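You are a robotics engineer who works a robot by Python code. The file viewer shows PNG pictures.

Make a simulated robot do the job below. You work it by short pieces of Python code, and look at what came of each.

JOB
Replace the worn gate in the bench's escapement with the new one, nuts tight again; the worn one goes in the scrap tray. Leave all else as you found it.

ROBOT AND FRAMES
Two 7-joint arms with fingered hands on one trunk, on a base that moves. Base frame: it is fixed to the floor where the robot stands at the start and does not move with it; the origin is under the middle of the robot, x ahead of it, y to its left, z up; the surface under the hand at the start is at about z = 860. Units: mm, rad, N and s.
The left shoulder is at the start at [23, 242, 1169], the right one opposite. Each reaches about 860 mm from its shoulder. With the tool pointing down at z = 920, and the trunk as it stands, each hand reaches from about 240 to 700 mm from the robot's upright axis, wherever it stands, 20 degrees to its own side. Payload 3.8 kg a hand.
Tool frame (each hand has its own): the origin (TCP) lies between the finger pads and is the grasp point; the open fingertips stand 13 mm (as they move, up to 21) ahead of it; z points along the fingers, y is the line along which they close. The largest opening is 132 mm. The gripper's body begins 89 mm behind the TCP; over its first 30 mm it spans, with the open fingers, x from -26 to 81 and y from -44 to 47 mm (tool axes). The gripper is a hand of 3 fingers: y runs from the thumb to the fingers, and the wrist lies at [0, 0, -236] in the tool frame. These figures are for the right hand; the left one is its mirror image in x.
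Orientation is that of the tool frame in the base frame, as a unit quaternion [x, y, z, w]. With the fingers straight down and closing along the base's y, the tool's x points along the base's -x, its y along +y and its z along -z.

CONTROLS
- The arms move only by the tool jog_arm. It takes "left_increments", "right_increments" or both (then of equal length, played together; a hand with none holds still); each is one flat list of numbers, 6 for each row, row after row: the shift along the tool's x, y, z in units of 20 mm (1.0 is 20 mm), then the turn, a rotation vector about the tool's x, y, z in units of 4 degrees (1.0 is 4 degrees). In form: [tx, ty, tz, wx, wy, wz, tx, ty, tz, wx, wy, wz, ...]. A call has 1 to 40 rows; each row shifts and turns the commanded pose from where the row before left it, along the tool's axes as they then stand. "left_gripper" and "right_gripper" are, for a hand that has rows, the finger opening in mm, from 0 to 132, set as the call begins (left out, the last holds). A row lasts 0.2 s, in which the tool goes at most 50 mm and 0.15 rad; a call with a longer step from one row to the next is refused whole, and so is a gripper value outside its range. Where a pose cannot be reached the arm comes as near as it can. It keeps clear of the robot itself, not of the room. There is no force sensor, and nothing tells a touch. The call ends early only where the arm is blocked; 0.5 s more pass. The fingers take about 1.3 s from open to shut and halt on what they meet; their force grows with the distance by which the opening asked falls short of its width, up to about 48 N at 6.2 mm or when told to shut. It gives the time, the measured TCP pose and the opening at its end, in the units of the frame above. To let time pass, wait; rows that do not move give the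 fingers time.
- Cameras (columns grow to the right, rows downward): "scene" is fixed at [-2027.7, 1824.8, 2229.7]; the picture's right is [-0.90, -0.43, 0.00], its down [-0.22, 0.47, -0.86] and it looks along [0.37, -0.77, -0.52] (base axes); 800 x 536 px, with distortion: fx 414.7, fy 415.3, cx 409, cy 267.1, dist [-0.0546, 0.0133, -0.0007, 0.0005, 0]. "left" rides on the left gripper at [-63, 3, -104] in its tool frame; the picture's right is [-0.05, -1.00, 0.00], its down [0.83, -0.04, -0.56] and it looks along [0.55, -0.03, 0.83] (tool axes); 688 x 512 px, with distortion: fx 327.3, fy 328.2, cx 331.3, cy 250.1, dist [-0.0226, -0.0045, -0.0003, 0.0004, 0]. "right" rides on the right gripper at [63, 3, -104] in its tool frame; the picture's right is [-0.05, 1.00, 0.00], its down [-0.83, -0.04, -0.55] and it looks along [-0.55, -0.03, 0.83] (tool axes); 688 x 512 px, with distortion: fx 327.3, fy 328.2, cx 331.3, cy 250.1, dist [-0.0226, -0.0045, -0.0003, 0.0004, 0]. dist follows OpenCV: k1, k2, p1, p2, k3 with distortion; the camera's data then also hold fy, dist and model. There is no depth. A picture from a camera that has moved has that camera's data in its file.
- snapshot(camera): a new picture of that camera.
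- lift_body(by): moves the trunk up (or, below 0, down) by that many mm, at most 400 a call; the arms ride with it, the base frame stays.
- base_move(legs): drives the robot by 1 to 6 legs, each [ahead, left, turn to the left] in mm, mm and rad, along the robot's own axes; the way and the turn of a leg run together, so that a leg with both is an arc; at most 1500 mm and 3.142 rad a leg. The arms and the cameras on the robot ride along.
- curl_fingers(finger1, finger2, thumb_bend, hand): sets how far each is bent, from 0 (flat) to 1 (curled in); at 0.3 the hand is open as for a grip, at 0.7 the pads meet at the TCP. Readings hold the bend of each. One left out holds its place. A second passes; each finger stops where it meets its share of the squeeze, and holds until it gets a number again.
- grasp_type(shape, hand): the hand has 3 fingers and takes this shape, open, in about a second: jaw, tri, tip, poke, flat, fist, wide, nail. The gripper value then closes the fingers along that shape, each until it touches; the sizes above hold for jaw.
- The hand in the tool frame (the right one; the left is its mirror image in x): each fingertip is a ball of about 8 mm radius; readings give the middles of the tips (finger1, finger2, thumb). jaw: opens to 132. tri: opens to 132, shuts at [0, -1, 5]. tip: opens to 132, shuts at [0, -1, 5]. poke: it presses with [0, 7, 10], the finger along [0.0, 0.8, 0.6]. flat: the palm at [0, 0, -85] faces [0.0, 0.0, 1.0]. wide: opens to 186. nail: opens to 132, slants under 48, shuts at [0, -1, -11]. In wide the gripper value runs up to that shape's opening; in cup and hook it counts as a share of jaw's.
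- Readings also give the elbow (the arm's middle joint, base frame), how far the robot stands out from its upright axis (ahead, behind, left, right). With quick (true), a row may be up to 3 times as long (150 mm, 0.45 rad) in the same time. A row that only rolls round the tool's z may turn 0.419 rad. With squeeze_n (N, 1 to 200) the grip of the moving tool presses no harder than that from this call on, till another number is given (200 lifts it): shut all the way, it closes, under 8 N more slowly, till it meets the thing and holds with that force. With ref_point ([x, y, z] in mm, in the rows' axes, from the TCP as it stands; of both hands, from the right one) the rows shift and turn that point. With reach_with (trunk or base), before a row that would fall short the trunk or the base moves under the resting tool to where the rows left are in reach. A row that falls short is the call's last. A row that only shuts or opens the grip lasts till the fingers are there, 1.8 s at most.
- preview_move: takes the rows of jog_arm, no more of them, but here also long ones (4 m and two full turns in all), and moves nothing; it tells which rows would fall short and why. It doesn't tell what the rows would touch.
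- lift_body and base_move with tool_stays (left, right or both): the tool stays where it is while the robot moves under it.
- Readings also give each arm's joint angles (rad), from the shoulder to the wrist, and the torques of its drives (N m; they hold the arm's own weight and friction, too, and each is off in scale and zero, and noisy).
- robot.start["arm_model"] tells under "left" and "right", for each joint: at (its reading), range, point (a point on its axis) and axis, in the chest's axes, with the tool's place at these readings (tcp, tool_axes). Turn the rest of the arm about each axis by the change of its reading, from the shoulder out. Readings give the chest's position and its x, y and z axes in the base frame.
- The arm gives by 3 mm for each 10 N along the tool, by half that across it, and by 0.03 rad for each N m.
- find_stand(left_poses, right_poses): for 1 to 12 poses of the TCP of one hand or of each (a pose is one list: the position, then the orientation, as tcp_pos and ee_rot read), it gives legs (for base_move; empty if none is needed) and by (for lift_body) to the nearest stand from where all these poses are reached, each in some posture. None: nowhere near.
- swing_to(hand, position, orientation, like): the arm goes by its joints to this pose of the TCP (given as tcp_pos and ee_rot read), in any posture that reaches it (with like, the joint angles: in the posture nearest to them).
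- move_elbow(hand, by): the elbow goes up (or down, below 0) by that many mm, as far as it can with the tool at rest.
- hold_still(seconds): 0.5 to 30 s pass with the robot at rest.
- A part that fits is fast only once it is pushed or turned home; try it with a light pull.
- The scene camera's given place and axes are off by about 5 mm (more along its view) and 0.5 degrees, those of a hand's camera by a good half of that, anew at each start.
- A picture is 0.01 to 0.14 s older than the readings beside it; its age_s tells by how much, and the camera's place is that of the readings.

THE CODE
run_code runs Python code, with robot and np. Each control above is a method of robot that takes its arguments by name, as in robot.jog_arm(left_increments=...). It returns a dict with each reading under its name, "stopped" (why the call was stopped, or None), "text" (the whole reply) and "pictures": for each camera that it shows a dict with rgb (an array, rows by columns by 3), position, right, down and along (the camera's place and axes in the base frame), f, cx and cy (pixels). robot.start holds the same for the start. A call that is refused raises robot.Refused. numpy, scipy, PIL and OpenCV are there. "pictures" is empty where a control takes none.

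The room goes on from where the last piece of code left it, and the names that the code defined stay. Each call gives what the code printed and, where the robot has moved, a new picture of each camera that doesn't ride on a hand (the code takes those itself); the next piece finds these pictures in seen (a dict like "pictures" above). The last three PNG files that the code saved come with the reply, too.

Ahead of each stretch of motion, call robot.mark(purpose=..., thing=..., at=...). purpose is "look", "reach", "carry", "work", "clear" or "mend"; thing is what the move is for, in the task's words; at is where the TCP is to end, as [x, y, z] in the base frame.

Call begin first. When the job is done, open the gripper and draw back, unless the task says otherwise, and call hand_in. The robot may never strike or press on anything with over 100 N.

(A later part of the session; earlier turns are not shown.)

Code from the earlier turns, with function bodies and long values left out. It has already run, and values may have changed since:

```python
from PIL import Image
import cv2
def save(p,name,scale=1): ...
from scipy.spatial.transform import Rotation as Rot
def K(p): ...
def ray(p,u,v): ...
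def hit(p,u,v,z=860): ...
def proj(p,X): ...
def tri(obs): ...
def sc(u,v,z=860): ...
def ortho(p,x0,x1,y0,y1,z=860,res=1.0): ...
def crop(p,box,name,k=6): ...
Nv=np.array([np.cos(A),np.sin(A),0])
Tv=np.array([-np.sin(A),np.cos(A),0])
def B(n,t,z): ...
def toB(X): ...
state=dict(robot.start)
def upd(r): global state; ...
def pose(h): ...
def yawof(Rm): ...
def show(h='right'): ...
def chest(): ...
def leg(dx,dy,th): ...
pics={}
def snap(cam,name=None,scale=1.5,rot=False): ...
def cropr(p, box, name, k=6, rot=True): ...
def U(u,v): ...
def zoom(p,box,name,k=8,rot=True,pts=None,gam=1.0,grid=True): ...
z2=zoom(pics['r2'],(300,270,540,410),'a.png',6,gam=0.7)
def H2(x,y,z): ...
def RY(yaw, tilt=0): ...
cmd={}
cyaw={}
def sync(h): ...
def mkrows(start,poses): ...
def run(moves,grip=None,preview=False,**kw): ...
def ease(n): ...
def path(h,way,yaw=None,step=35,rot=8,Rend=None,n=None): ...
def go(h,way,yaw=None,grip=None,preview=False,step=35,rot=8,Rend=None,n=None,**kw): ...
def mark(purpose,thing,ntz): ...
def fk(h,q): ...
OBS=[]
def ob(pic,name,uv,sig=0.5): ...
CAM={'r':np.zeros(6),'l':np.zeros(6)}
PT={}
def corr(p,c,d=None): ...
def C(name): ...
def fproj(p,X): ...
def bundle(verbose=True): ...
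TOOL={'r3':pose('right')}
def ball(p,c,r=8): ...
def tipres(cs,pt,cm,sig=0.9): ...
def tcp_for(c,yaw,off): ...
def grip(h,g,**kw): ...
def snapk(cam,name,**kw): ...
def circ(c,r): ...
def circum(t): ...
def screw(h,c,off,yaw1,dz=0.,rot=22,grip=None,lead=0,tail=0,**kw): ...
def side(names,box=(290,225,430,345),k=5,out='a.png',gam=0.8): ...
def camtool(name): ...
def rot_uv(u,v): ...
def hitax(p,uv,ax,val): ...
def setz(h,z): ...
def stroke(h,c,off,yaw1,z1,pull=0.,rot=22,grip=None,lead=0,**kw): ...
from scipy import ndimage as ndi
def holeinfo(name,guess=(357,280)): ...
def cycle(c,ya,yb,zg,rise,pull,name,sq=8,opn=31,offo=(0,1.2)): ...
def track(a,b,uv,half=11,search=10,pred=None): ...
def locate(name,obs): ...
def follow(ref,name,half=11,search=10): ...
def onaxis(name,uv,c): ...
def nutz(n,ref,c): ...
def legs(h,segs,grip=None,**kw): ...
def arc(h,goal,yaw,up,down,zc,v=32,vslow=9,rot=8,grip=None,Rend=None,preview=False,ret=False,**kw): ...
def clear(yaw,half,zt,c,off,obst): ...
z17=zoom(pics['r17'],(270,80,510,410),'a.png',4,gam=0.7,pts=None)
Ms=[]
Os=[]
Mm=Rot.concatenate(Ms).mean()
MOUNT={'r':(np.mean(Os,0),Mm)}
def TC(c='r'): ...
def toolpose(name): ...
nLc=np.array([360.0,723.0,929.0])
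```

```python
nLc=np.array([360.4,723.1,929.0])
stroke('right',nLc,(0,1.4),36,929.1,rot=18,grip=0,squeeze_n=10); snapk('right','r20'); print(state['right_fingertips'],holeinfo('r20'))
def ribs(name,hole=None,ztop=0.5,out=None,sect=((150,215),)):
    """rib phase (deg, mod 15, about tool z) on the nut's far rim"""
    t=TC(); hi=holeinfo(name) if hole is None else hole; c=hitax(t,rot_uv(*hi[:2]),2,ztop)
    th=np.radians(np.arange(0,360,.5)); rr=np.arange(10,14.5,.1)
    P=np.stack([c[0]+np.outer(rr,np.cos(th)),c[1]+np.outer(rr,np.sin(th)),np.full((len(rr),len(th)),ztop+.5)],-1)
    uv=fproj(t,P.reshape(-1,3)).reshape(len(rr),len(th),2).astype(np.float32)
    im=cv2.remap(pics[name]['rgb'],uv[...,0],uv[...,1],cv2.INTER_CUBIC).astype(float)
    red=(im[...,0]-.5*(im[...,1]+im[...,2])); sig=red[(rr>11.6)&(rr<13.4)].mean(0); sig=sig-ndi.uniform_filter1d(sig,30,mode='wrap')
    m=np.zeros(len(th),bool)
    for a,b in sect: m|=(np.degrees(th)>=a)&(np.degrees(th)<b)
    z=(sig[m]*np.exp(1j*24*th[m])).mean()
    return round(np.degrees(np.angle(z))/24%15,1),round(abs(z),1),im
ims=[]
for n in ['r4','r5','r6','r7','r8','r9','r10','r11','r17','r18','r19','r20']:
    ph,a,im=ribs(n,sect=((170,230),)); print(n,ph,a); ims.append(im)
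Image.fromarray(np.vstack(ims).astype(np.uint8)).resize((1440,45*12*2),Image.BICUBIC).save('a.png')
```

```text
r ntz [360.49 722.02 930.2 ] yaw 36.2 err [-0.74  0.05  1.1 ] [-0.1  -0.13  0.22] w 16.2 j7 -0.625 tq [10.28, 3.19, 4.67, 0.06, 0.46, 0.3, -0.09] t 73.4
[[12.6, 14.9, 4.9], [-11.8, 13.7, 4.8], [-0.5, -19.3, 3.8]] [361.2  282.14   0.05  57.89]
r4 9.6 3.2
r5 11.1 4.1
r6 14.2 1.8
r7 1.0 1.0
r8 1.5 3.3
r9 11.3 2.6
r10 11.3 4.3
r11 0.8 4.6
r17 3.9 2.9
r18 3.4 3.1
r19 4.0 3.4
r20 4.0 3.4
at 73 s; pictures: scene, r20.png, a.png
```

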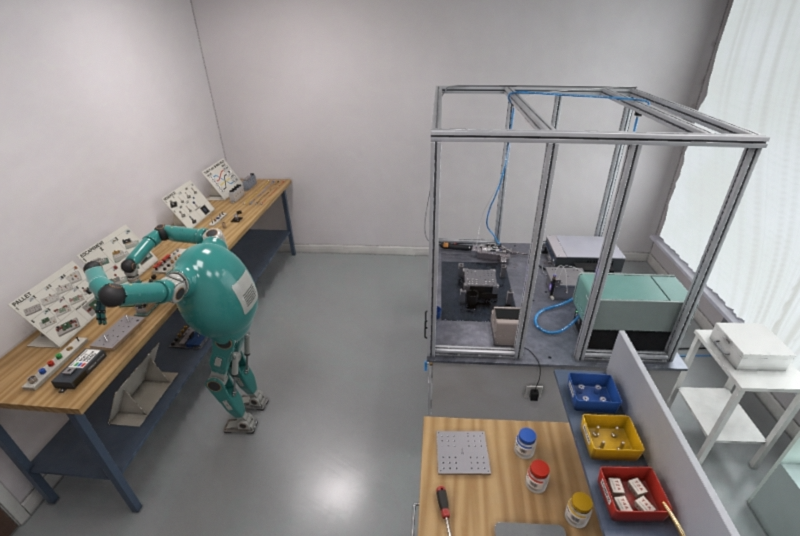

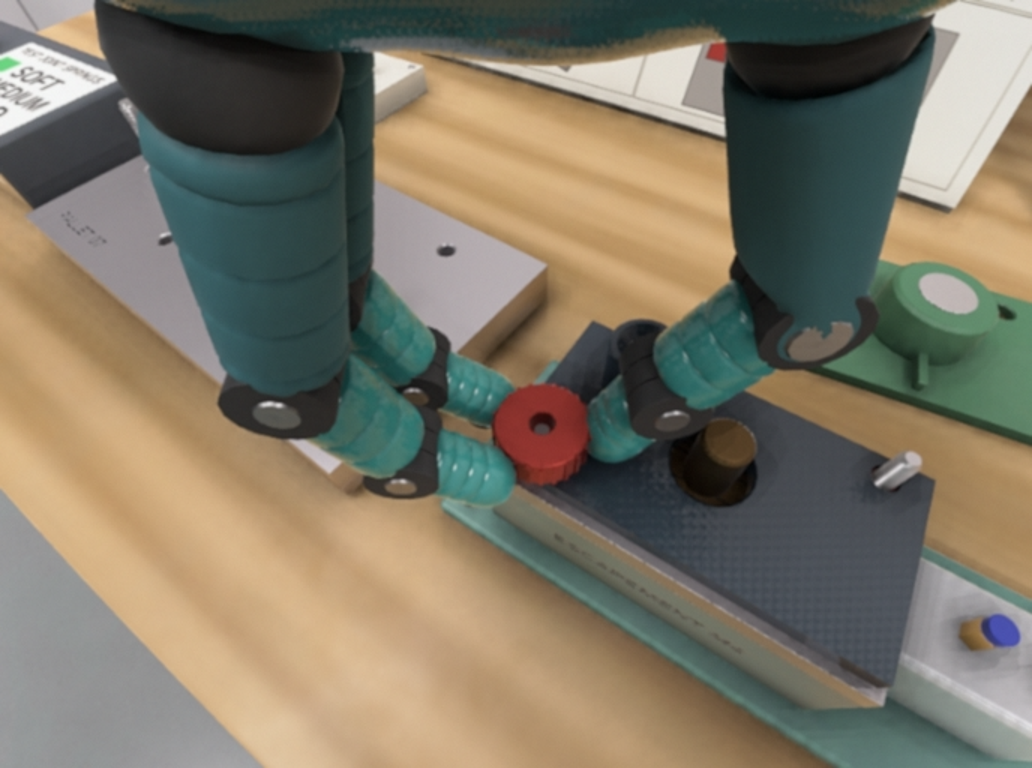

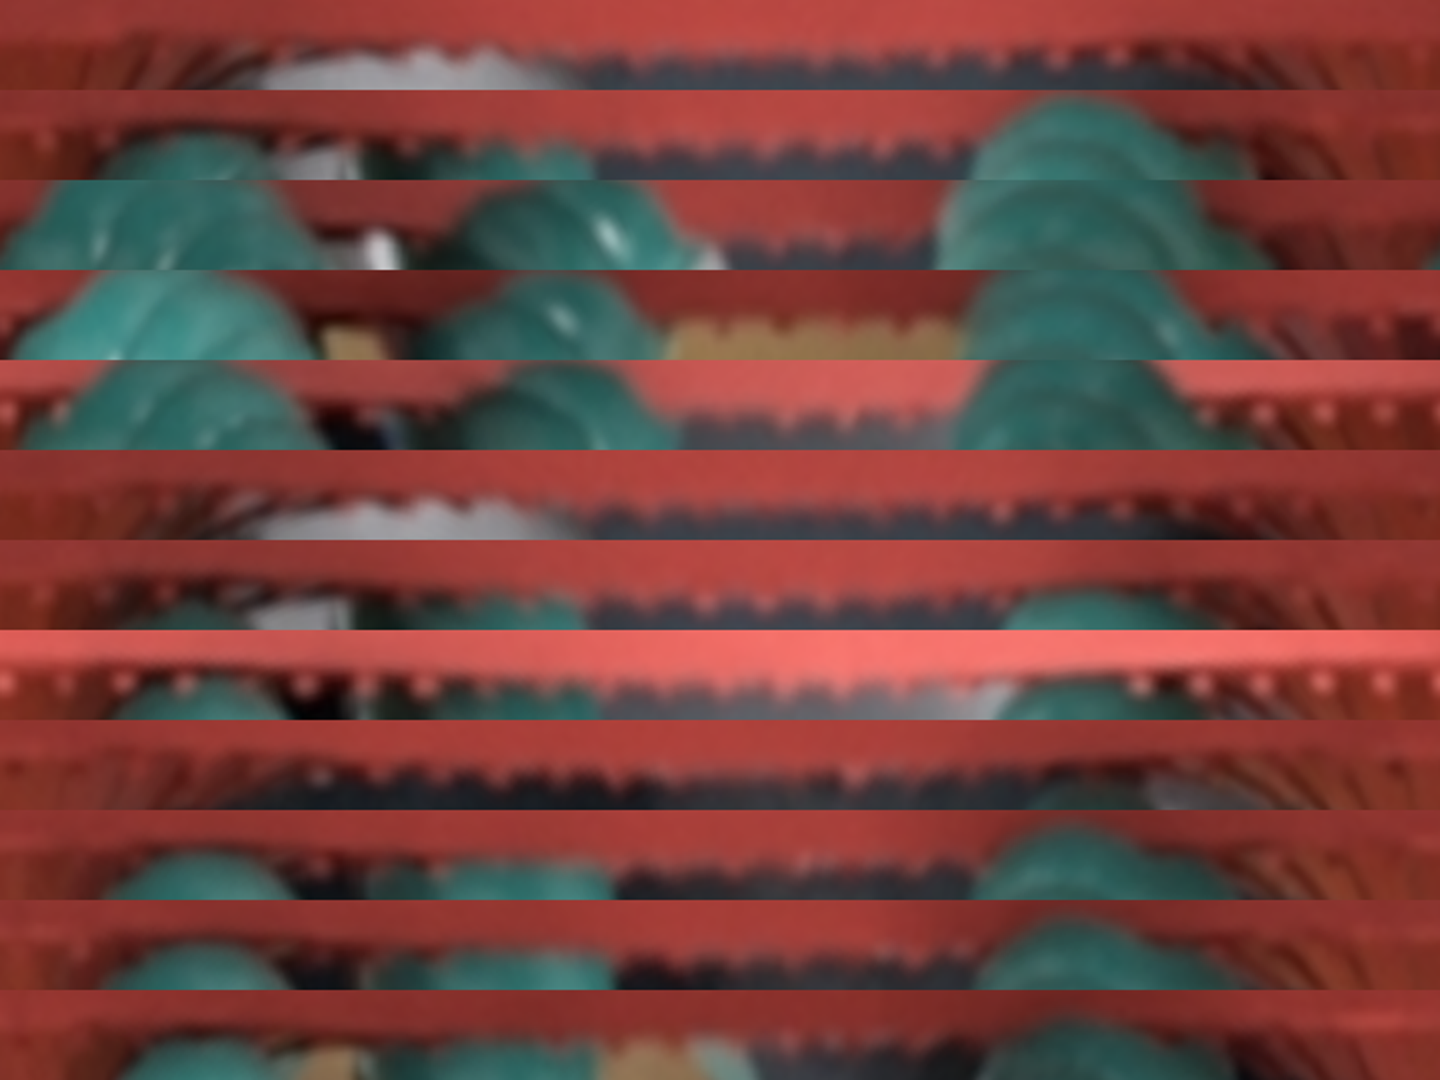

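```python
OFFT=np.array([0,3.6])
def rowsto(h,pts,grip=None,lead=0,**kw):
    """pts: list of (ntz TCP, yaw) rows"""
    ps=[cmd[h]]*lead+[(B(*p),RY(y)) for p,y in pts]
    r=run({h:ps},None if grip is None else {h:grip},**kw); cyaw[h]=pts[-1][1]; return r
mark('work','front nut',(360.4,723.1,939))
c=nLc[:2]
rowsto('right',[(tcp_for((*c,z),36,o),36) for z,o in((935,(0,1.2)),(943,(0,1.2)),(947,OFFT))],grip=26,lead=1)
rowsto('right',[(tcp_for((*c,z),36,OFFT),36) for z in(942.5,939)],grip=0,lead=1,squeeze_n=20)
snapk('right','r21'); print(state['right_fingertips'])
side(['r21'],box=(270,220,450,350),k=6)
```

```text
r ntz [361.79 720.67 946.4 ] yaw 36.0 err [-0.72  0.48 -0.6 ] [ 0.    0.   -0.03] w 26.9 j7 -0.628 tq [10.28, 4.43, 4.08, -0.95, -0.01, -0.02, 0.01] t 75.3
r ntz [361.03 722.88 942.1 ] yaw 36.1 err [-1.49  2.69  3.1 ] [0.23 0.03 0.07] w 0.0 j7 -0.63 tq [8.66, 6.04, 2.24, -1.41, -0.45, -0.57, -0.01] t 77.4
[[11.9, 1.6, 3.4], [-12.0, 1.0, 3.4], [-0.2, -2.7, 1.6]]
at 77 s; pictures: scene, r21.png, t.png, a.png
```

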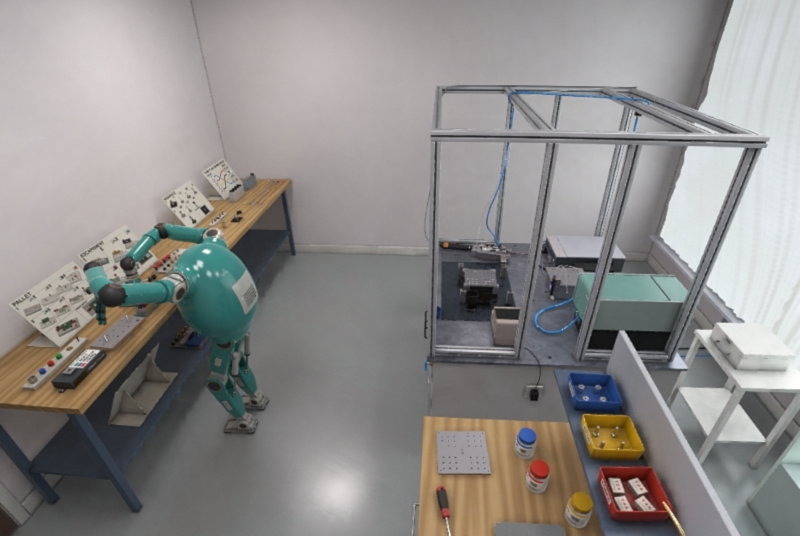

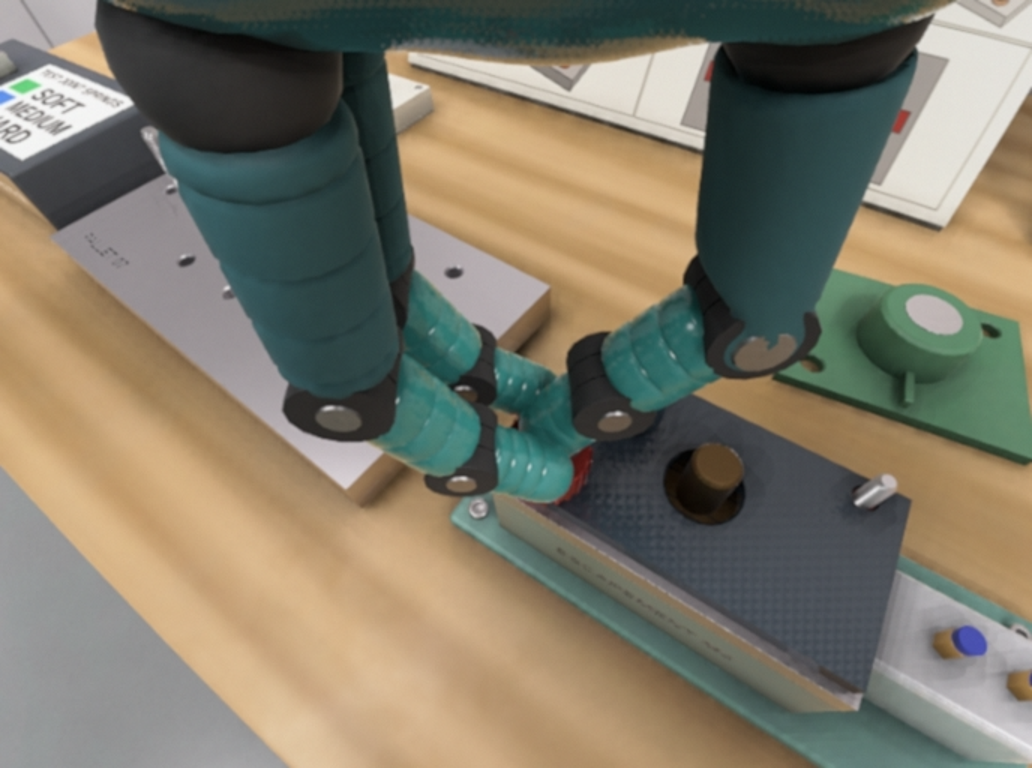

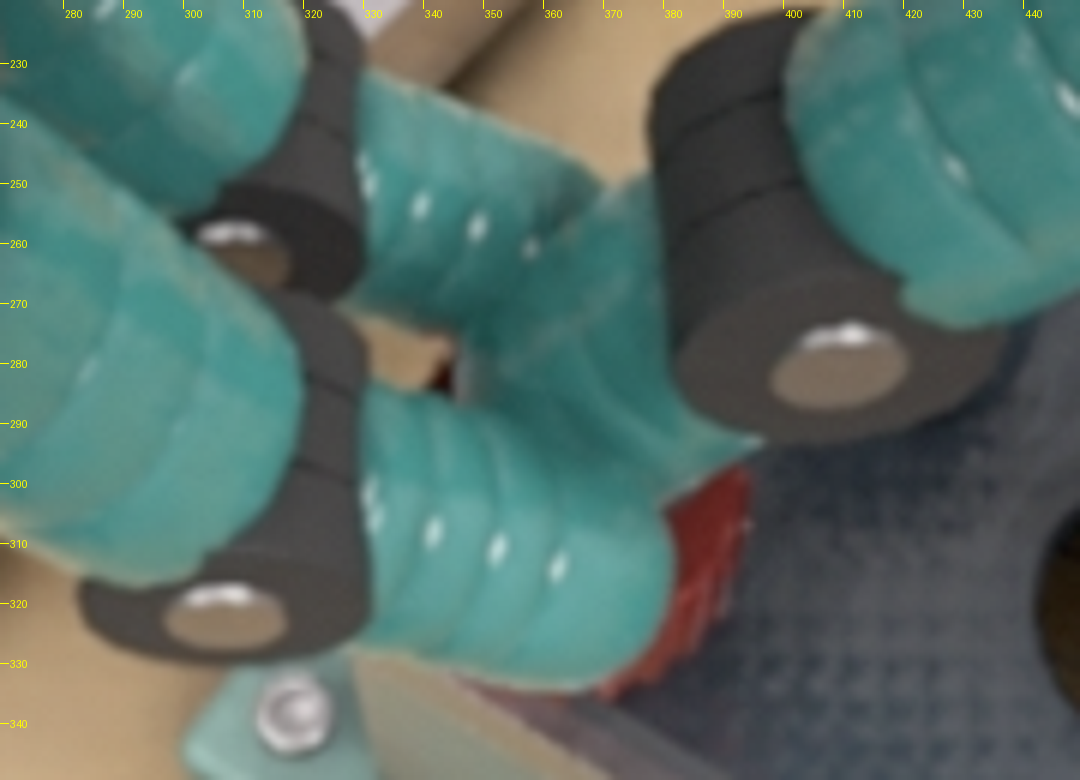

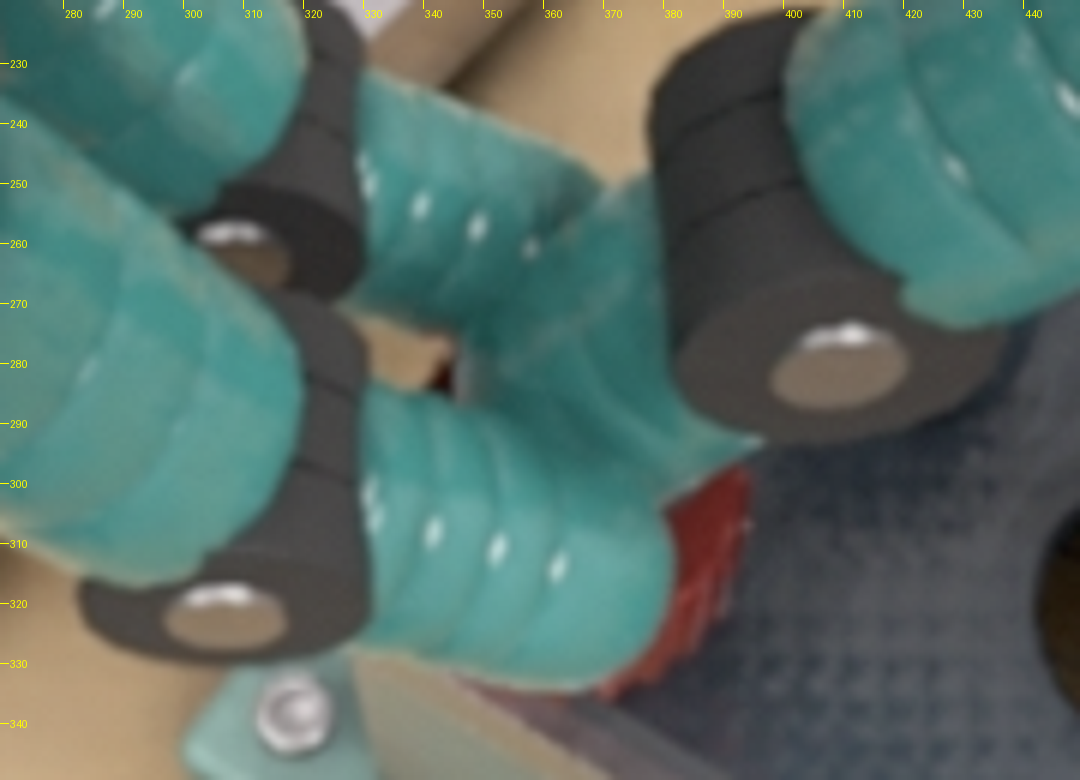

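```python
OFFT=np.array([0,0.3])
stroke('right',nLc,OFFT,165,939.6,rot=22); snapk('right','r22'); print(state['right_fingertips'])
side(['r21','r22'],box=(320,250,420,350),k=7)
```

```text
r ntz [361.82 725.25 943.9 ] yaw 165.1 err [1.34 1.86 4.3 ] [ 0.04 -0.25  0.09] w 0.0 j7 -2.876 tq [8.71, 4.3, 3.51, -0.38, -0.04, 0.16, -0.07] t 79.5
[[11.9, 1.6, 3.4], [-12.0, 1.0, 3.4], [-0.2, -2.7, 1.6]]
at 79 s; pictures: scene, r22.png, t.png, a.png
```

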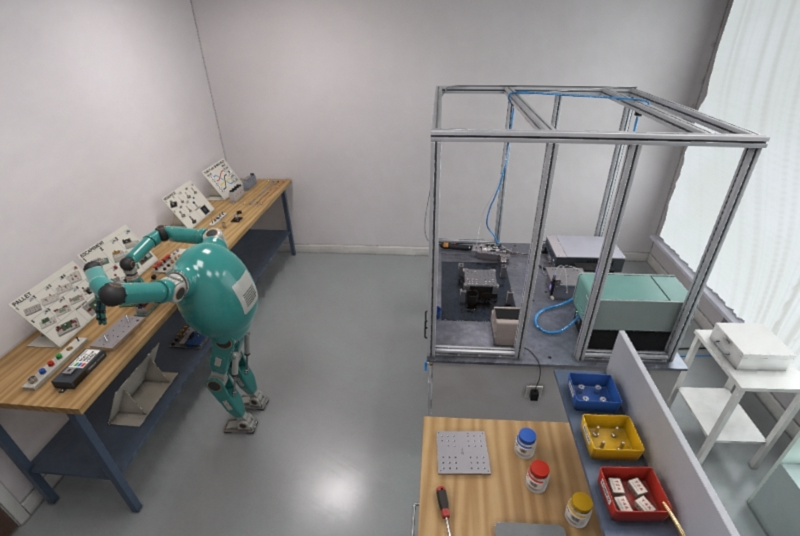

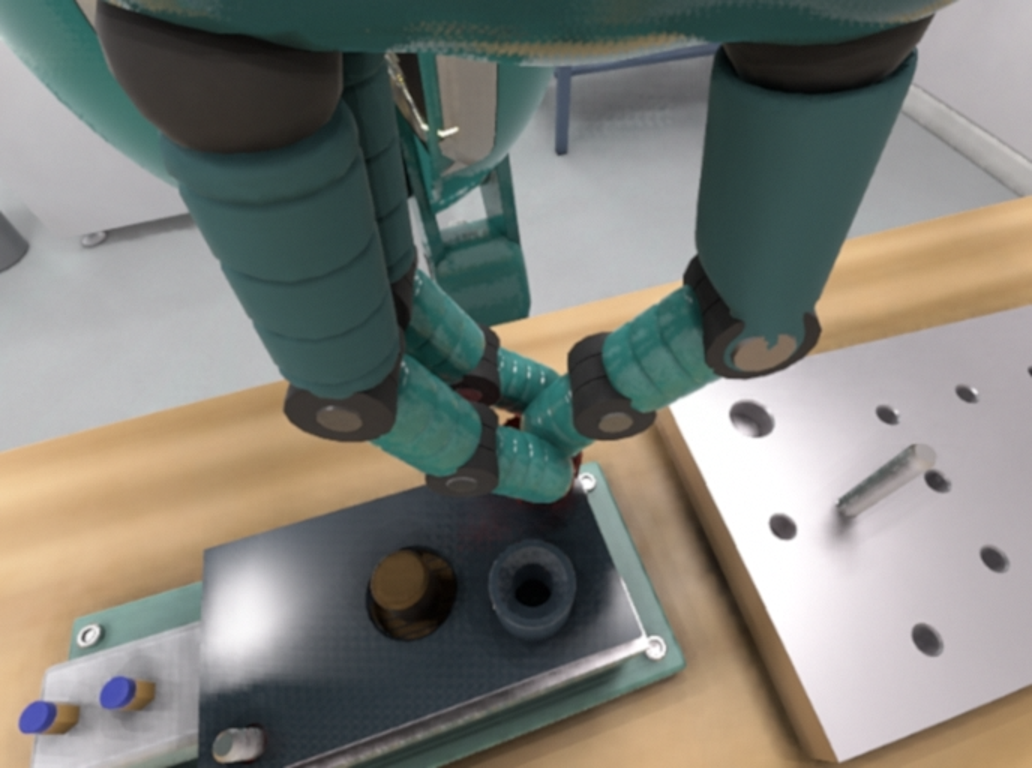

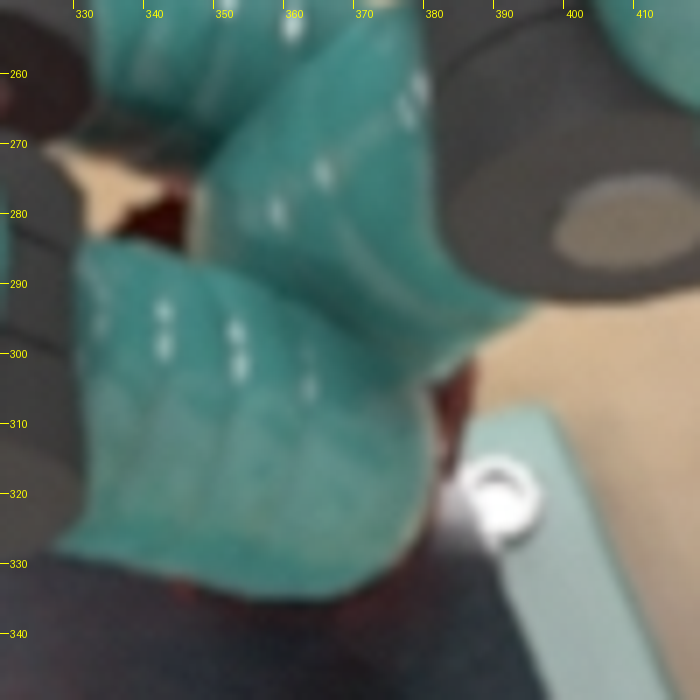

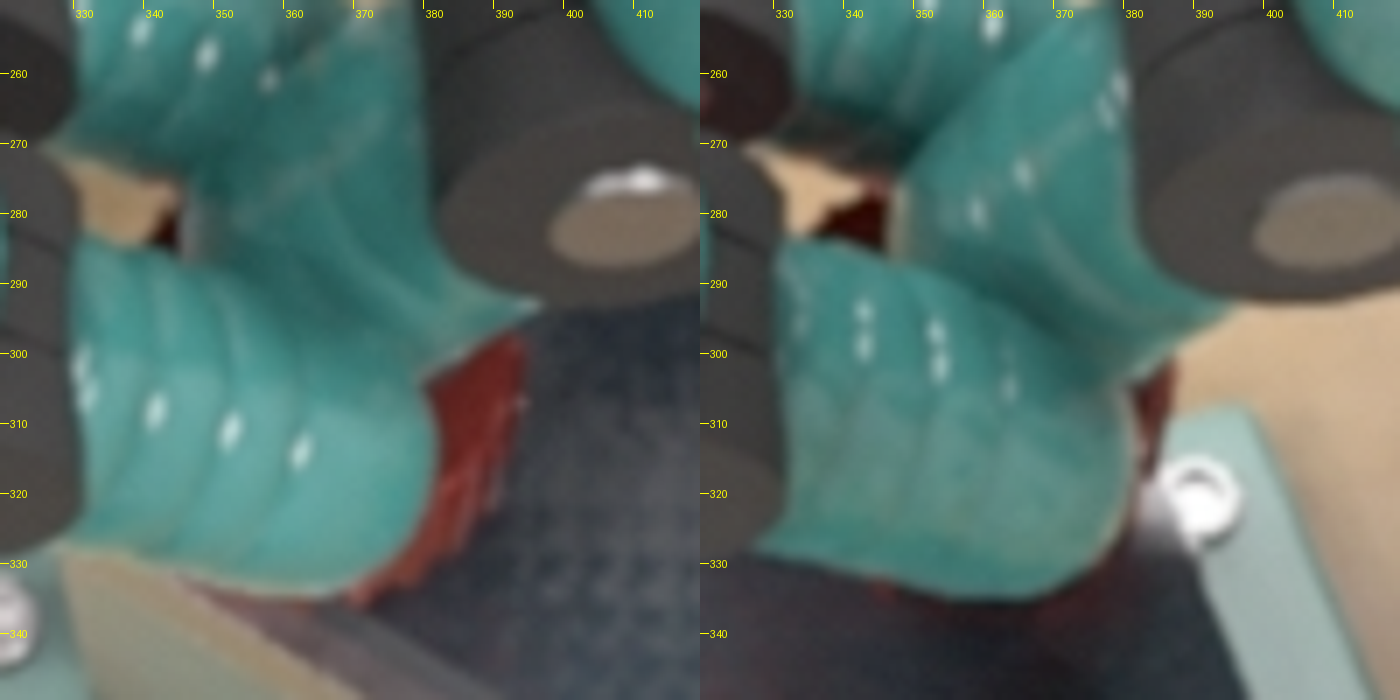

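```python
def planepatch(p,X,half,res):
    g=np.arange(-half,half+res/2,res); a,b=np.meshgrid(g,g); P=X+a.reshape(-1,1)*Nv+b.reshape(-1,1)*Tv
    uv=fproj(p,P).reshape(len(g),len(g),2).astype(np.float32)
    return cv2.remap(cv2.cvtColor(p['rgb'],cv2.COLOR_RGB2LAB).astype(np.float32),uv[...,0],uv[...,1],cv2.INTER_CUBIC,borderMode=cv2.BORDER_REPLICATE)
SZ=dict(blue=4.5,blue2=4.5,scrBL=6.5,scrBR=6.5,scrFL=6.5,scrFR=6.5,gH1=8,gH2=8,gW=14,palH1=8,post=8.5,boss=11)
def autolocate(name,use=None,search=5,add=False,thr=0.8,verbose=False):
    p=corr(pics[name],CAM[name[0]]); obs=[]
    for n in (use or SZ):
        X=PT[n]; uv=fproj(p,X)[0]
        if not(8<uv[0]<680 and 8<uv[1]<504) or (X-p['position'])@p['along']<20: continue
        d=X-p['position']; d/=np.linalg.norm(d); refs=[]
        for o in OBS:
            if o[1]==n and o[0]!=name:
                q=C(o[0]); e=X-q['position']; L=np.linalg.norm(e); refs.append((np.degrees(np.arccos(np.clip(d@e/L,-1,1)))+L/15,o))
        best=None
        for _,o in sorted(refs,key=lambda r:r[0])[:3]:
            q=C(o[0]); Xr=hit(q,*o[2],X[2]); r=cv2.matchTemplate(planepatch(p,X,SZ[n]+search,.125),planepatch(q,Xr,SZ[n],.125),cv2.TM_CCOEFF_NORMED); _,mx,_,loc=cv2.minMaxLoc(r)
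            if best is None or mx>best[0]+.02: best=(mx,loc)
        if best and best[0]>thr and max(abs(np.array(best[1])*.125-search))<search-.2:
            s_=np.array(best[1])*.125-search; obs.append((n,fproj(p,X+s_[0]*Nv+s_[1]*Tv)[0]))
            if verbose: print(n,round(best[0],2),s_)
    while len(obs)>=3:
        e=locate(name,obs)
        if e<1.5 or len(obs)==3: break
        c=C(name); obs.pop(int(np.argmax([np.linalg.norm(fproj(c,PT[n])[0]-q) for n,q in obs])))
    if len(obs)<3: print(name,'only',[o[0] for o in obs]); 
    if 0<len(obs)<3: e=locate(name,obs)
    if not obs: return
    if add:
        for n,q in obs: ob(name,n,q,.6)
    tp_,tR_=toolpose(name); print(name,'located by',[o[0] for o in obs],'res %.1f'%e,'TCP',toB(tp_),'yaw %.2f'%yawof(tR_))
def sideribs(name,c,ztop):
    """rib phase in world degrees (mod 15) from the nut's near side; c=(n,t)"""
    p=C(name); o=toB(p['position']); a0=np.degrees(np.arctan2(o[1]-c[1],o[0]-c[0])); th=np.radians(np.arange(a0-75,a0+75,.5)); zz=ztop-np.arange(-2,12,.25)
    P=np.array([[B(c[0]+12.3*np.cos(a),c[1]+12.3*np.sin(a),z) for a in th] for z in zz]); uv=fproj(p,P.reshape(-1,3)).reshape(len(zz),len(th),2).astype(np.float32)
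    im=cv2.remap(p['rgb'],uv[...,0],uv[...,1],cv2.INTER_CUBIC).astype(float); red=im[...,0]-.5*(im[...,1]+im[...,2])
    return im,np.degrees(th)
for n in('r20','r21','r22'): autolocate(n)
OFFT=np.array([0,2.6])
pts=[(tcp_for((*c,948),165,OFFT),165)]+[(tcp_for((*c,949),165-330*u,OFFT),165-330*u) for u in ease(16)]
rowsto('right',pts[:1]+[pts[0]]+pts[1:],grip=3,quick=True)
snapk('right','r23'); print(state['right_fingertips']); autolocate('r23')
side(['r23'],box=(290,250,430,360),k=8)
```

```text
r20 located by ['blue', 'gW', 'post'] res 0.5 TCP [361.29 722.89 930.06] yaw 36.01
r21 located by ['blue', 'gH2', 'gW', 'post'] res 1.4 TCP [361.03 723.55 943.24] yaw 36.31
r22 located by ['blue', 'scrFR', 'palH1'] res 0.5 TCP [361.76 724.5  943.11] yaw 165.05
r ntz [360.59 725.4  950.1 ] yaw -165.1 err [ 0.86 -0.21  1.1 ] [ 0.01  0.11 -0.11] w 2.5 j7 2.845 tq [9.84, 5.21, 3.82, -2.04, 0.01, -0.07, -0.04] t 84.2
[[11.8, 9.2, 4.9], [-12.5, 8.8, 4.7], [-0.5, -10.4, 4.1]]
r23 located by ['scrBL', 'scrFL', 'scrFR', 'palH1'] res 0.9 TCP [360.28 725.73 950.37] yaw -164.83
at 84 s; pictures: scene, r23.png, t.png, a.png
```

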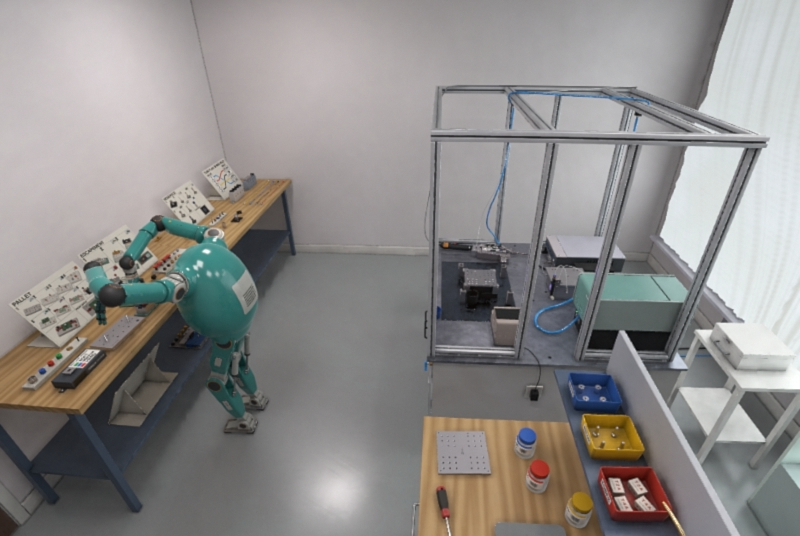

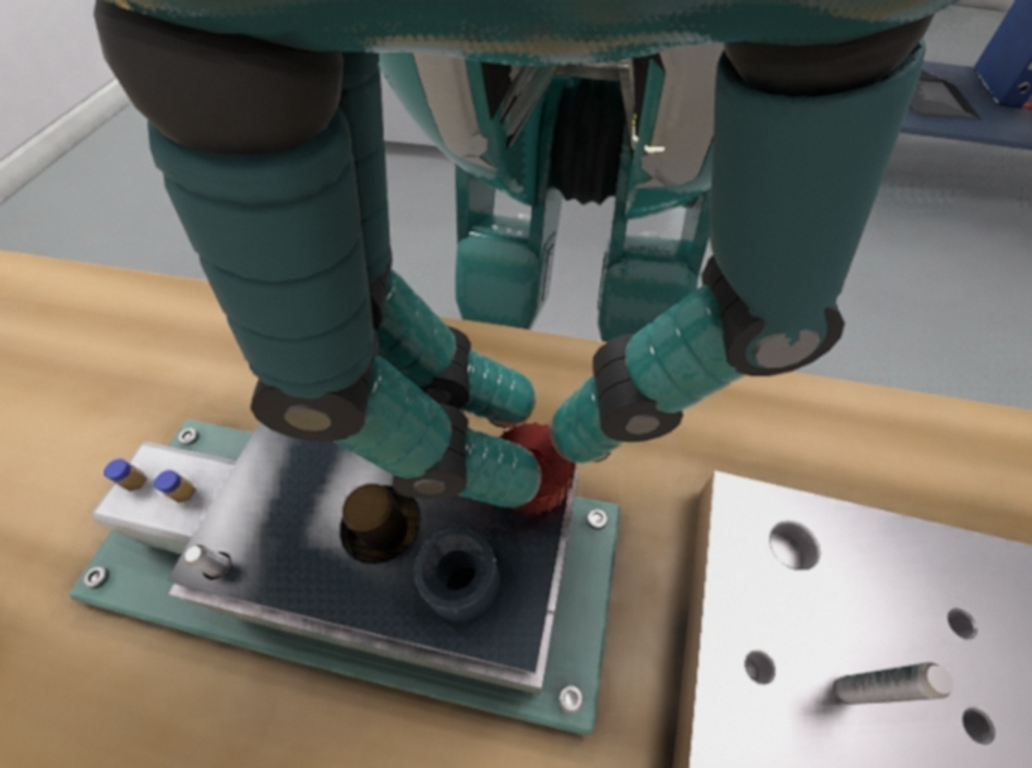

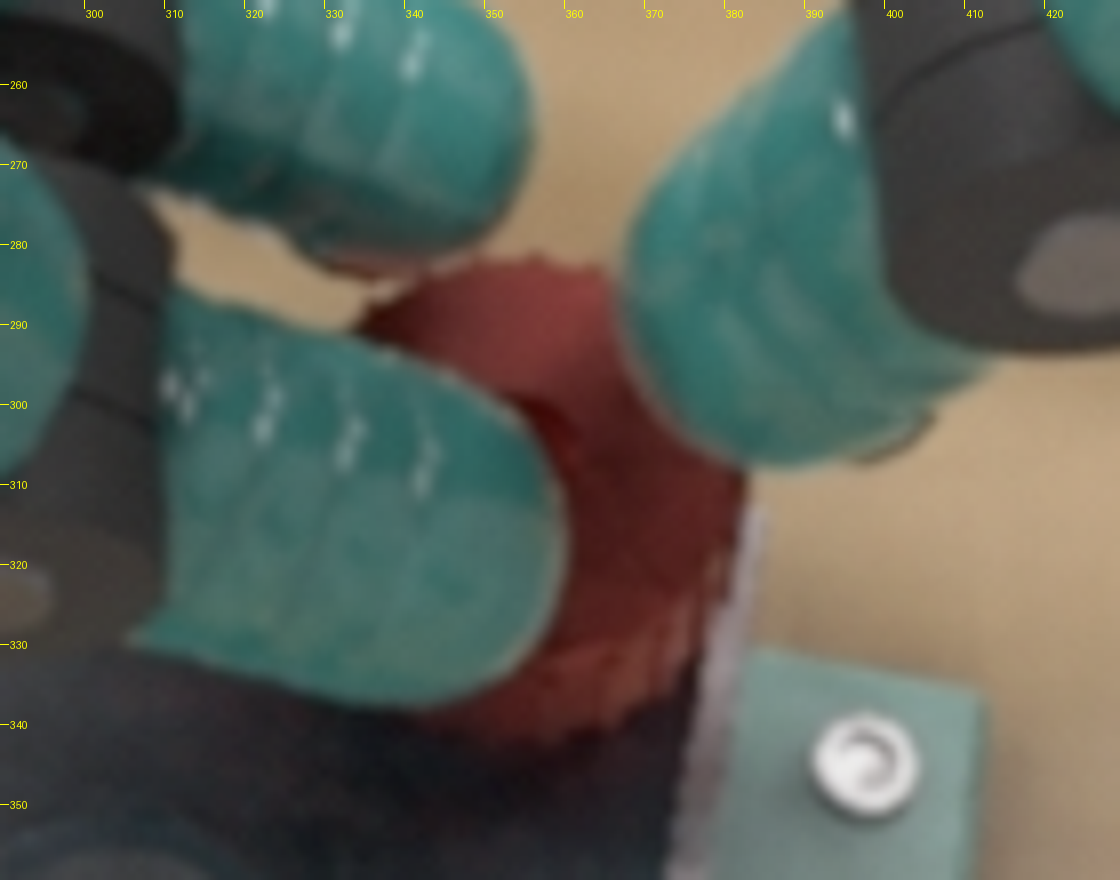

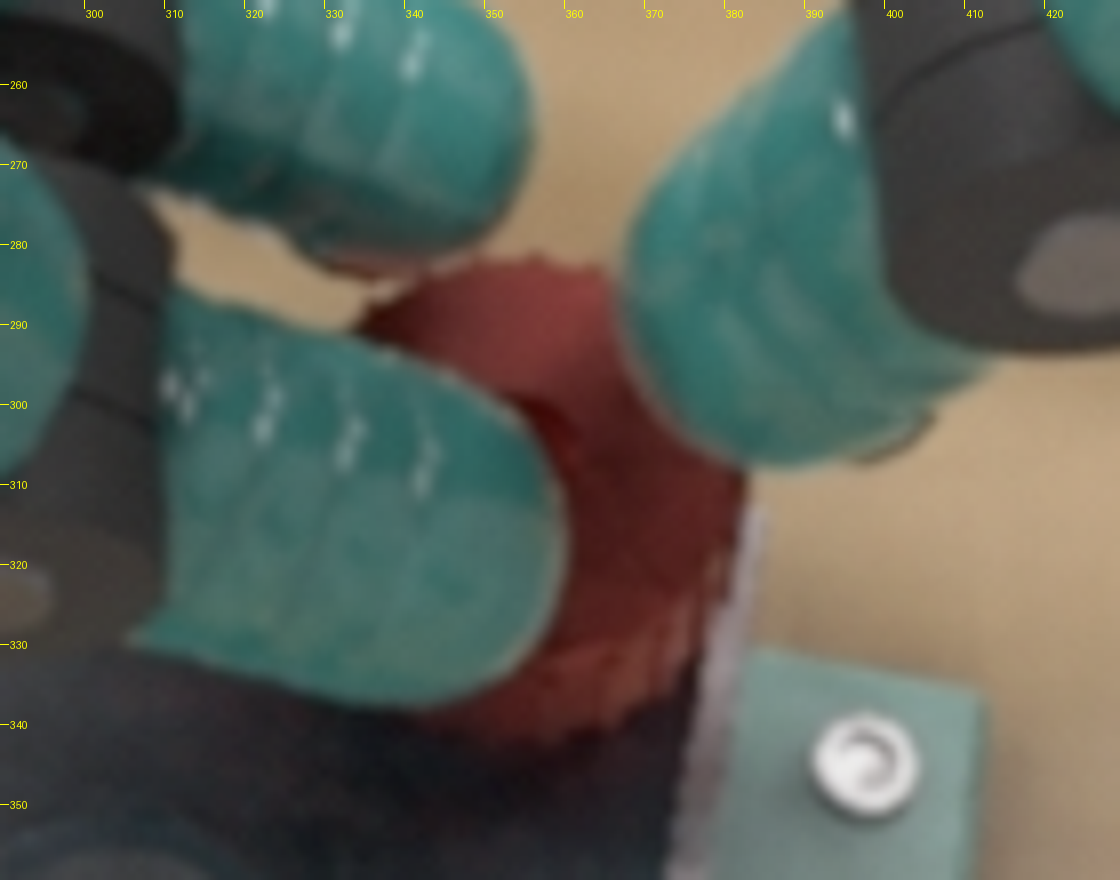

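```python
def rim(name,c,ztop,half=35,mid=0):
    """far rim unwrapped in world angles; returns rib phase (mod 15), strength, mean rim radius, image"""
    p=C(name); o=toB(p['position']); a0=np.degrees(np.arctan2(c[1]-o[1],c[0]-o[0]))+mid; th=np.radians(np.arange(a0-60,a0+60,.5)); rr=np.arange(9,16,.1)
    P=B(c[0],c[1],ztop-.3)+(np.outer(rr,np.cos(th))[...,None]*Nv+np.outer(rr,np.sin(th))[...,None]*Tv)
    uv=fproj(p,P.reshape(-1,3)).reshape(len(rr),len(th),2).astype(np.float32)
    im=cv2.remap(p['rgb'],uv[...,0],uv[...,1],cv2.INTER_CUBIC).astype(float); rat=im[...,1]/(im[...,0]+1)
    inner=np.median(rat[:15],0); outer=np.median(rat[-15:],0); g=im[...,1]; gi=np.median(g[10:20],0); go_=np.median(g[-20:-10],0)
    sig=np.clip((outer-rat)/(outer-inner+1e-6),0,1)[15:-15].sum(0)*.1+10.5
    m=np.abs(np.degrees(th)-a0)<half; t_=th[m]; Am=np.c_[np.cos(24*t_),np.sin(24*t_),np.ones(m.sum()),t_-t_.mean(),(t_-t_.mean())**2]; k_=np.linalg.lstsq(Am,sig[m],rcond=None)[0]
    return round(np.degrees(np.arctan2(k_[1],k_[0]))/24%15,1),round(np.hypot(k_[0],k_[1]),3),round(k_[2],2),im
nLw=toB(PT['nutL']); ims=[]
for n,z,hf,md in(('r17',928.5,30,0),('r20',928.7,22,-12),('r23',929.1,20,0)):
    r_=rim(n,nLw,z,hf,md); print(n,r_[:3]); ims.append(r_[3])
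Image.fromarray(np.vstack(ims).astype(np.uint8)).resize((1200,70*3*3),Image.BICUBIC).save('a.png')
```

```text
r17 (np.float64(14.6), np.float64(0.086), np.float64(13.22))
r20 (np.float64(1.8), np.float64(0.136), np.float64(13.29))
r23 (np.float64(6.5), np.float64(0.21), np.float64(12.66))
at 84 s; pictures: a.png
```

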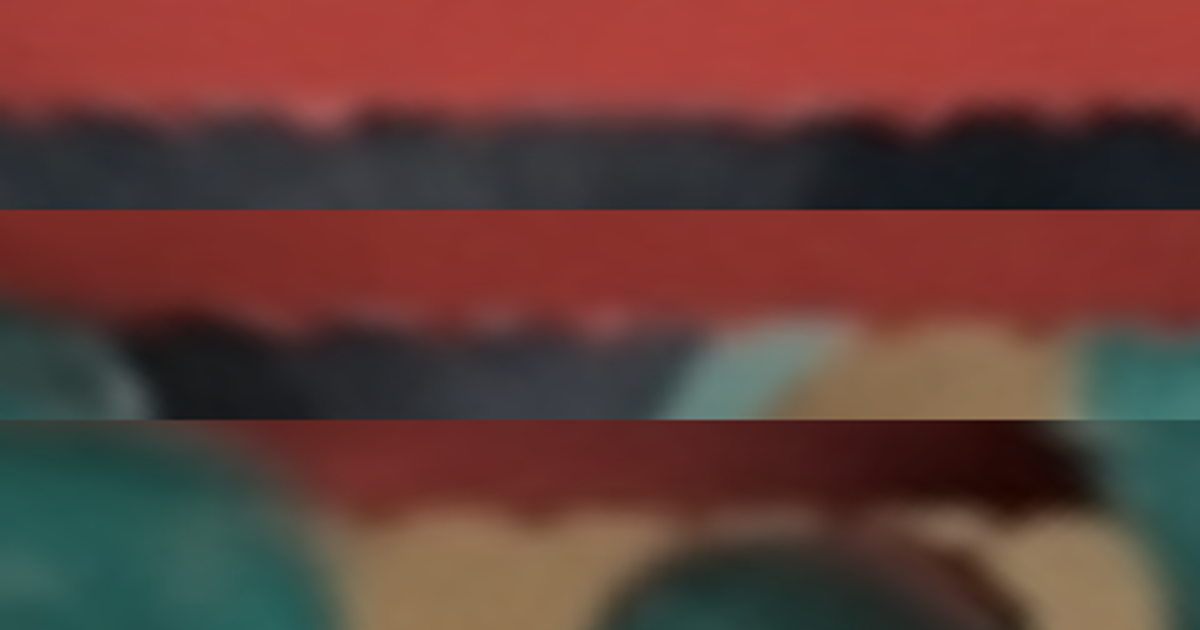

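```python
OFFT=np.array([0,2.9]); c=np.array([360.5,722.9])
rowsto('right',[(tcp_for((*c,z),-165,OFFT),-165) for z in(944,940.3)])
snapk('right','r24'); print(state['right_fingertips']); autolocate('r24')
stroke('right',c,OFFT,165,941.2,rot=22); snapk('right','r25'); print(state['right_fingertips']); autolocate('r25')
for n,z in(('r24',929.1),('r25',930)): print(rim(n,nLw,z,20,0)[:3])
side(['r24','r25'],box=(310,250,410,350),k=7,gam=0.6)
```

```text
r ntz [360.32 724.11 943.6 ] yaw -165.1 err [ 0.57 -1.59  3.3 ] [-0.11  0.12 -0.11] w 2.9 j7 2.847 tq [8.64, 4.48, 2.74, -1.26, -0.2, 0.38, 0.02] t 85.1
[[12.1, 8.4, 4.9], [-12.3, 8.4, 5.5], [-0.5, -10.4, 4.1]]
r24 located by ['scrBL', 'scrFL', 'scrFR', 'palH1'] res 0.9 TCP [361.47 725.29 944.52] yaw -164.83
r ntz [361.55 725.68 945.4 ] yaw 165.2 err [ 0.3  -0.03  4.2 ] [-0.04 -0.11  0.21] w 2.7 j7 -2.878 tq [9.2, 4.37, 3.84, -0.83, -0.25, 0.4, -0.05] t 89.0
[[12.1, 8.4, 4.9], [-12.0, 10.2, 5.4], [-0.5, -10.4, 4.1]]
r25 located by ['blue', 'scrFR', 'palH1'] res 0.3 TCP [362.14 726.18 945.81] yaw 165.23
(np.float64(11.8), np.float64(0.207), np.float64(12.27))
(np.float64(13.7), np.float64(0.333), np.float64(12.72))
at 89 s; pictures: scene, r25.png, t.png, a.png
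```

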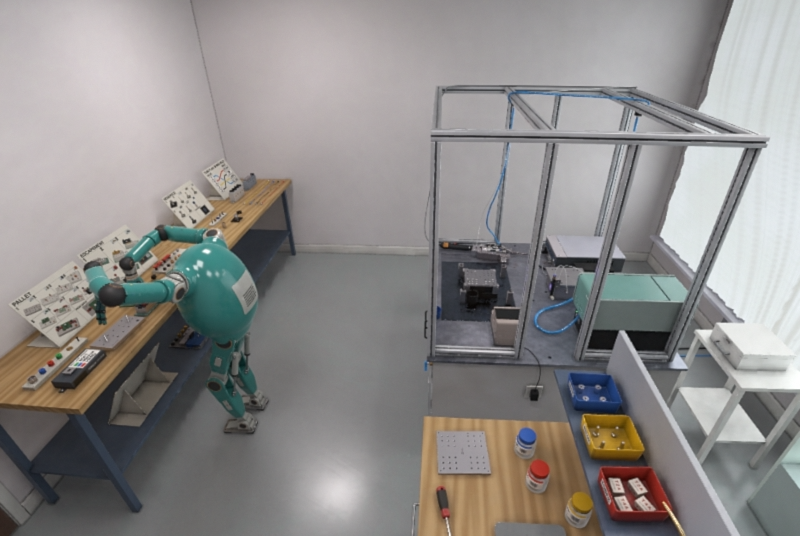

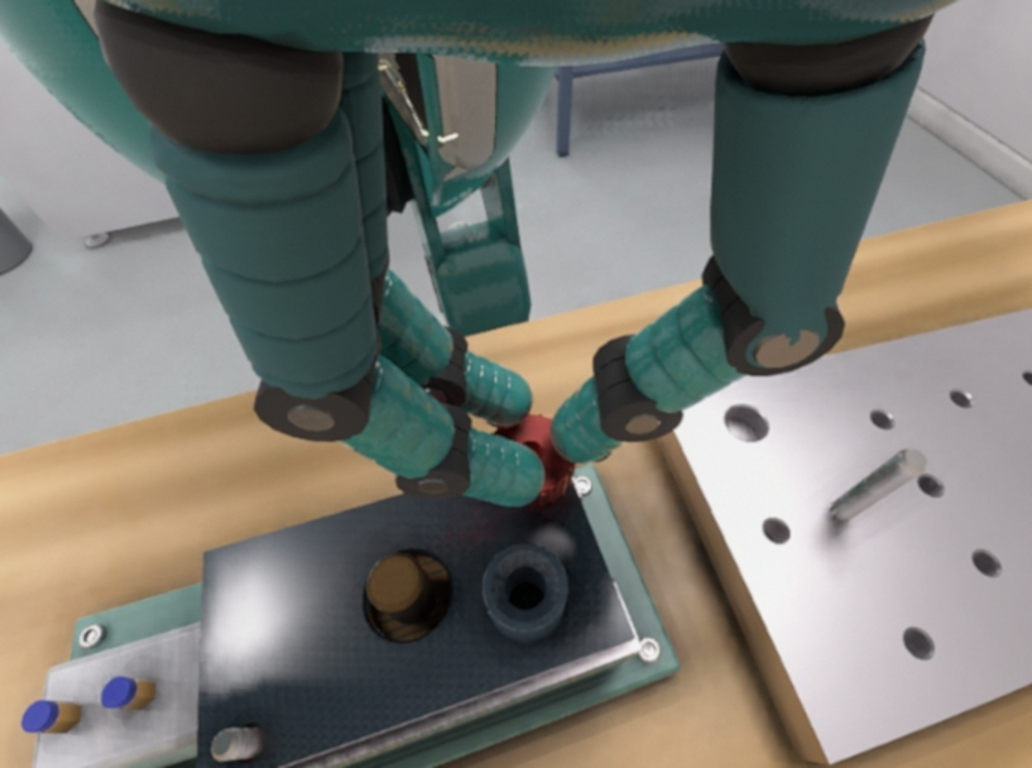

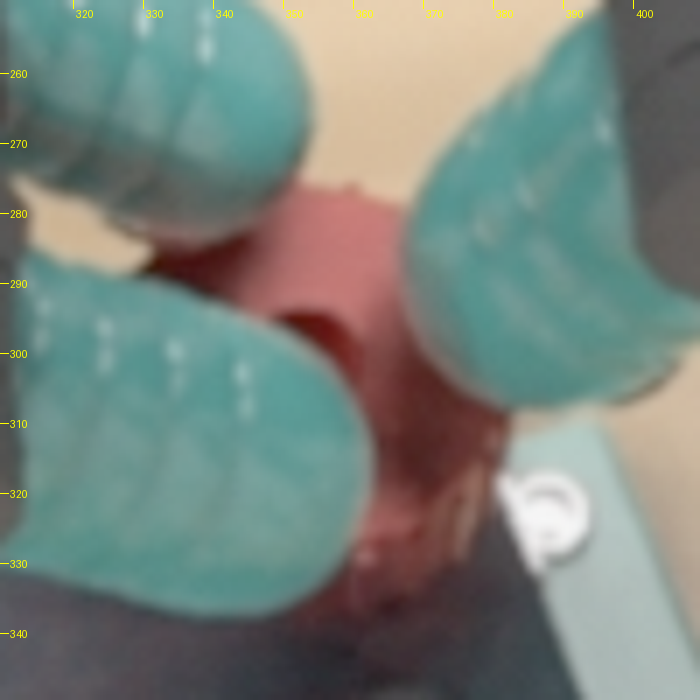

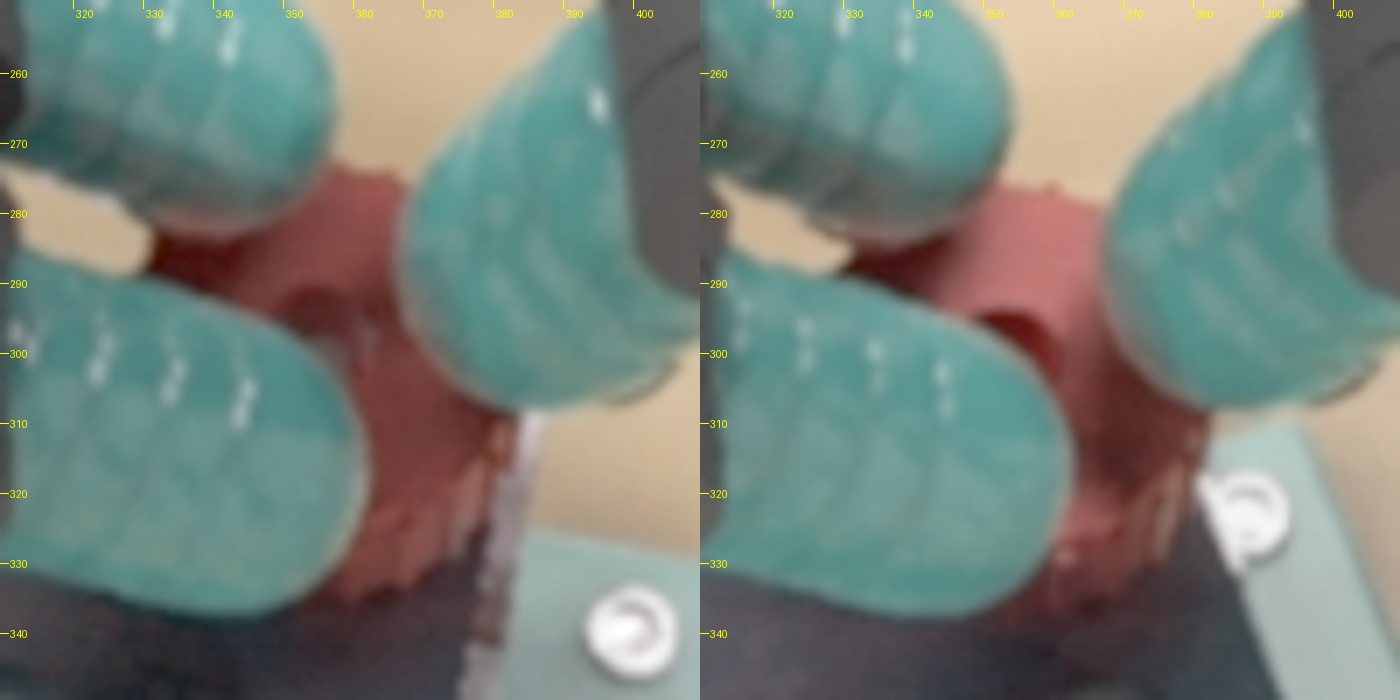

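```python
def faredge(name,uv,c,r):
    p=C(name); d=toB(ray(p,*rot_uv(*uv))); o=toB(p['position']); hd=d[:2]/np.linalg.norm(d[:2]); s_=((np.array(c[:2])+r*hd-o[:2])@d[:2])/(d[:2]@d[:2]); return (o+s_*d)[2].round(2)
print('r17',faredge('r17',(363.5,276.6),nLw,3.3),faredge('r17',(363,257),nLw,12.4))
print('r23',faredge('r23',(354,299),nLw,3.3),faredge('r23',(353,282.3),nLw,12.4))
print('r24',faredge('r24',(355,291),nLw,3.3),faredge('r24',(358,274.2),nLw,12.4))
print('r25',faredge('r25',(353,294.3),nLw,3.3),faredge('r25',(355,276.6),nLw,12.4))
for n in('r22','r23','r24','r25'): autolocate(n,verbose=True,thr=0.7)
```

```text
r17 928.78 928.8
r23 929.06 927.92
r24 928.49 927.31
r25 928.64 928.16
blue 0.89 [ 2.   -0.12]
blue2 0.75 [2.25 0.25]
scrFL 0.78 [ 2.5  -1.25]
scrFR 0.85 [2.75 0.12]
palH1 0.99 [ 1.38 -1.5 ]
post 0.8 [ 3.   -0.75]
r22 located by ['blue', 'blue2', 'scrFL', 'scrFR', 'palH1'] res 0.7 TCP [361.7  724.4  943.26] yaw 165.07
blue 0.78 [-0.38 -0.12]
scrBL 0.93 [ 0.25 -0.75]
scrBR 0.78 [ 0.38 -0.38]
scrFL 0.87 [0.5 0. ]
scrFR 0.83 [-0.12 -0.25]
palH1 0.98 [ 0.   -0.12]
r23 located by ['blue', 'scrBL', 'scrBR', 'scrFL', 'scrFR', 'palH1'] res 1.1 TCP [360.47 725.55 950.53] yaw -164.86
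blue 0.78 [-0.38  0.25]
scrBL 0.93 [ 0.5  -0.12]
scrBR 0.77 [0.25 0.12]
scrFL 0.86 [0.75 0.88]
scrFR 0.83 [-0.62  0.38]
palH1 0.98 [0.38 0.62]
r24 located by ['blue', 'scrBL', 'scrBR', 'scrFL', 'scrFR', 'palH1'] res 1.1 TCP [361.53 725.19 944.57] yaw -164.90
blue 0.89 [-0.62 -0.88]
blue2 0.74 [-0.5  -0.88]
scrFR 0.86 [-0.38 -0.62]
palH1 0.98 [-0.25  1.  ]
post 0.81 [ 0.38 -0.25]
r25 located by ['blue', 'blue2', 'scrFR', 'palH1'] res 0.3 TCP [362.14 726.18 945.83] yaw 165.23
at 89 s; pictures: none, as the robot has not moved
```

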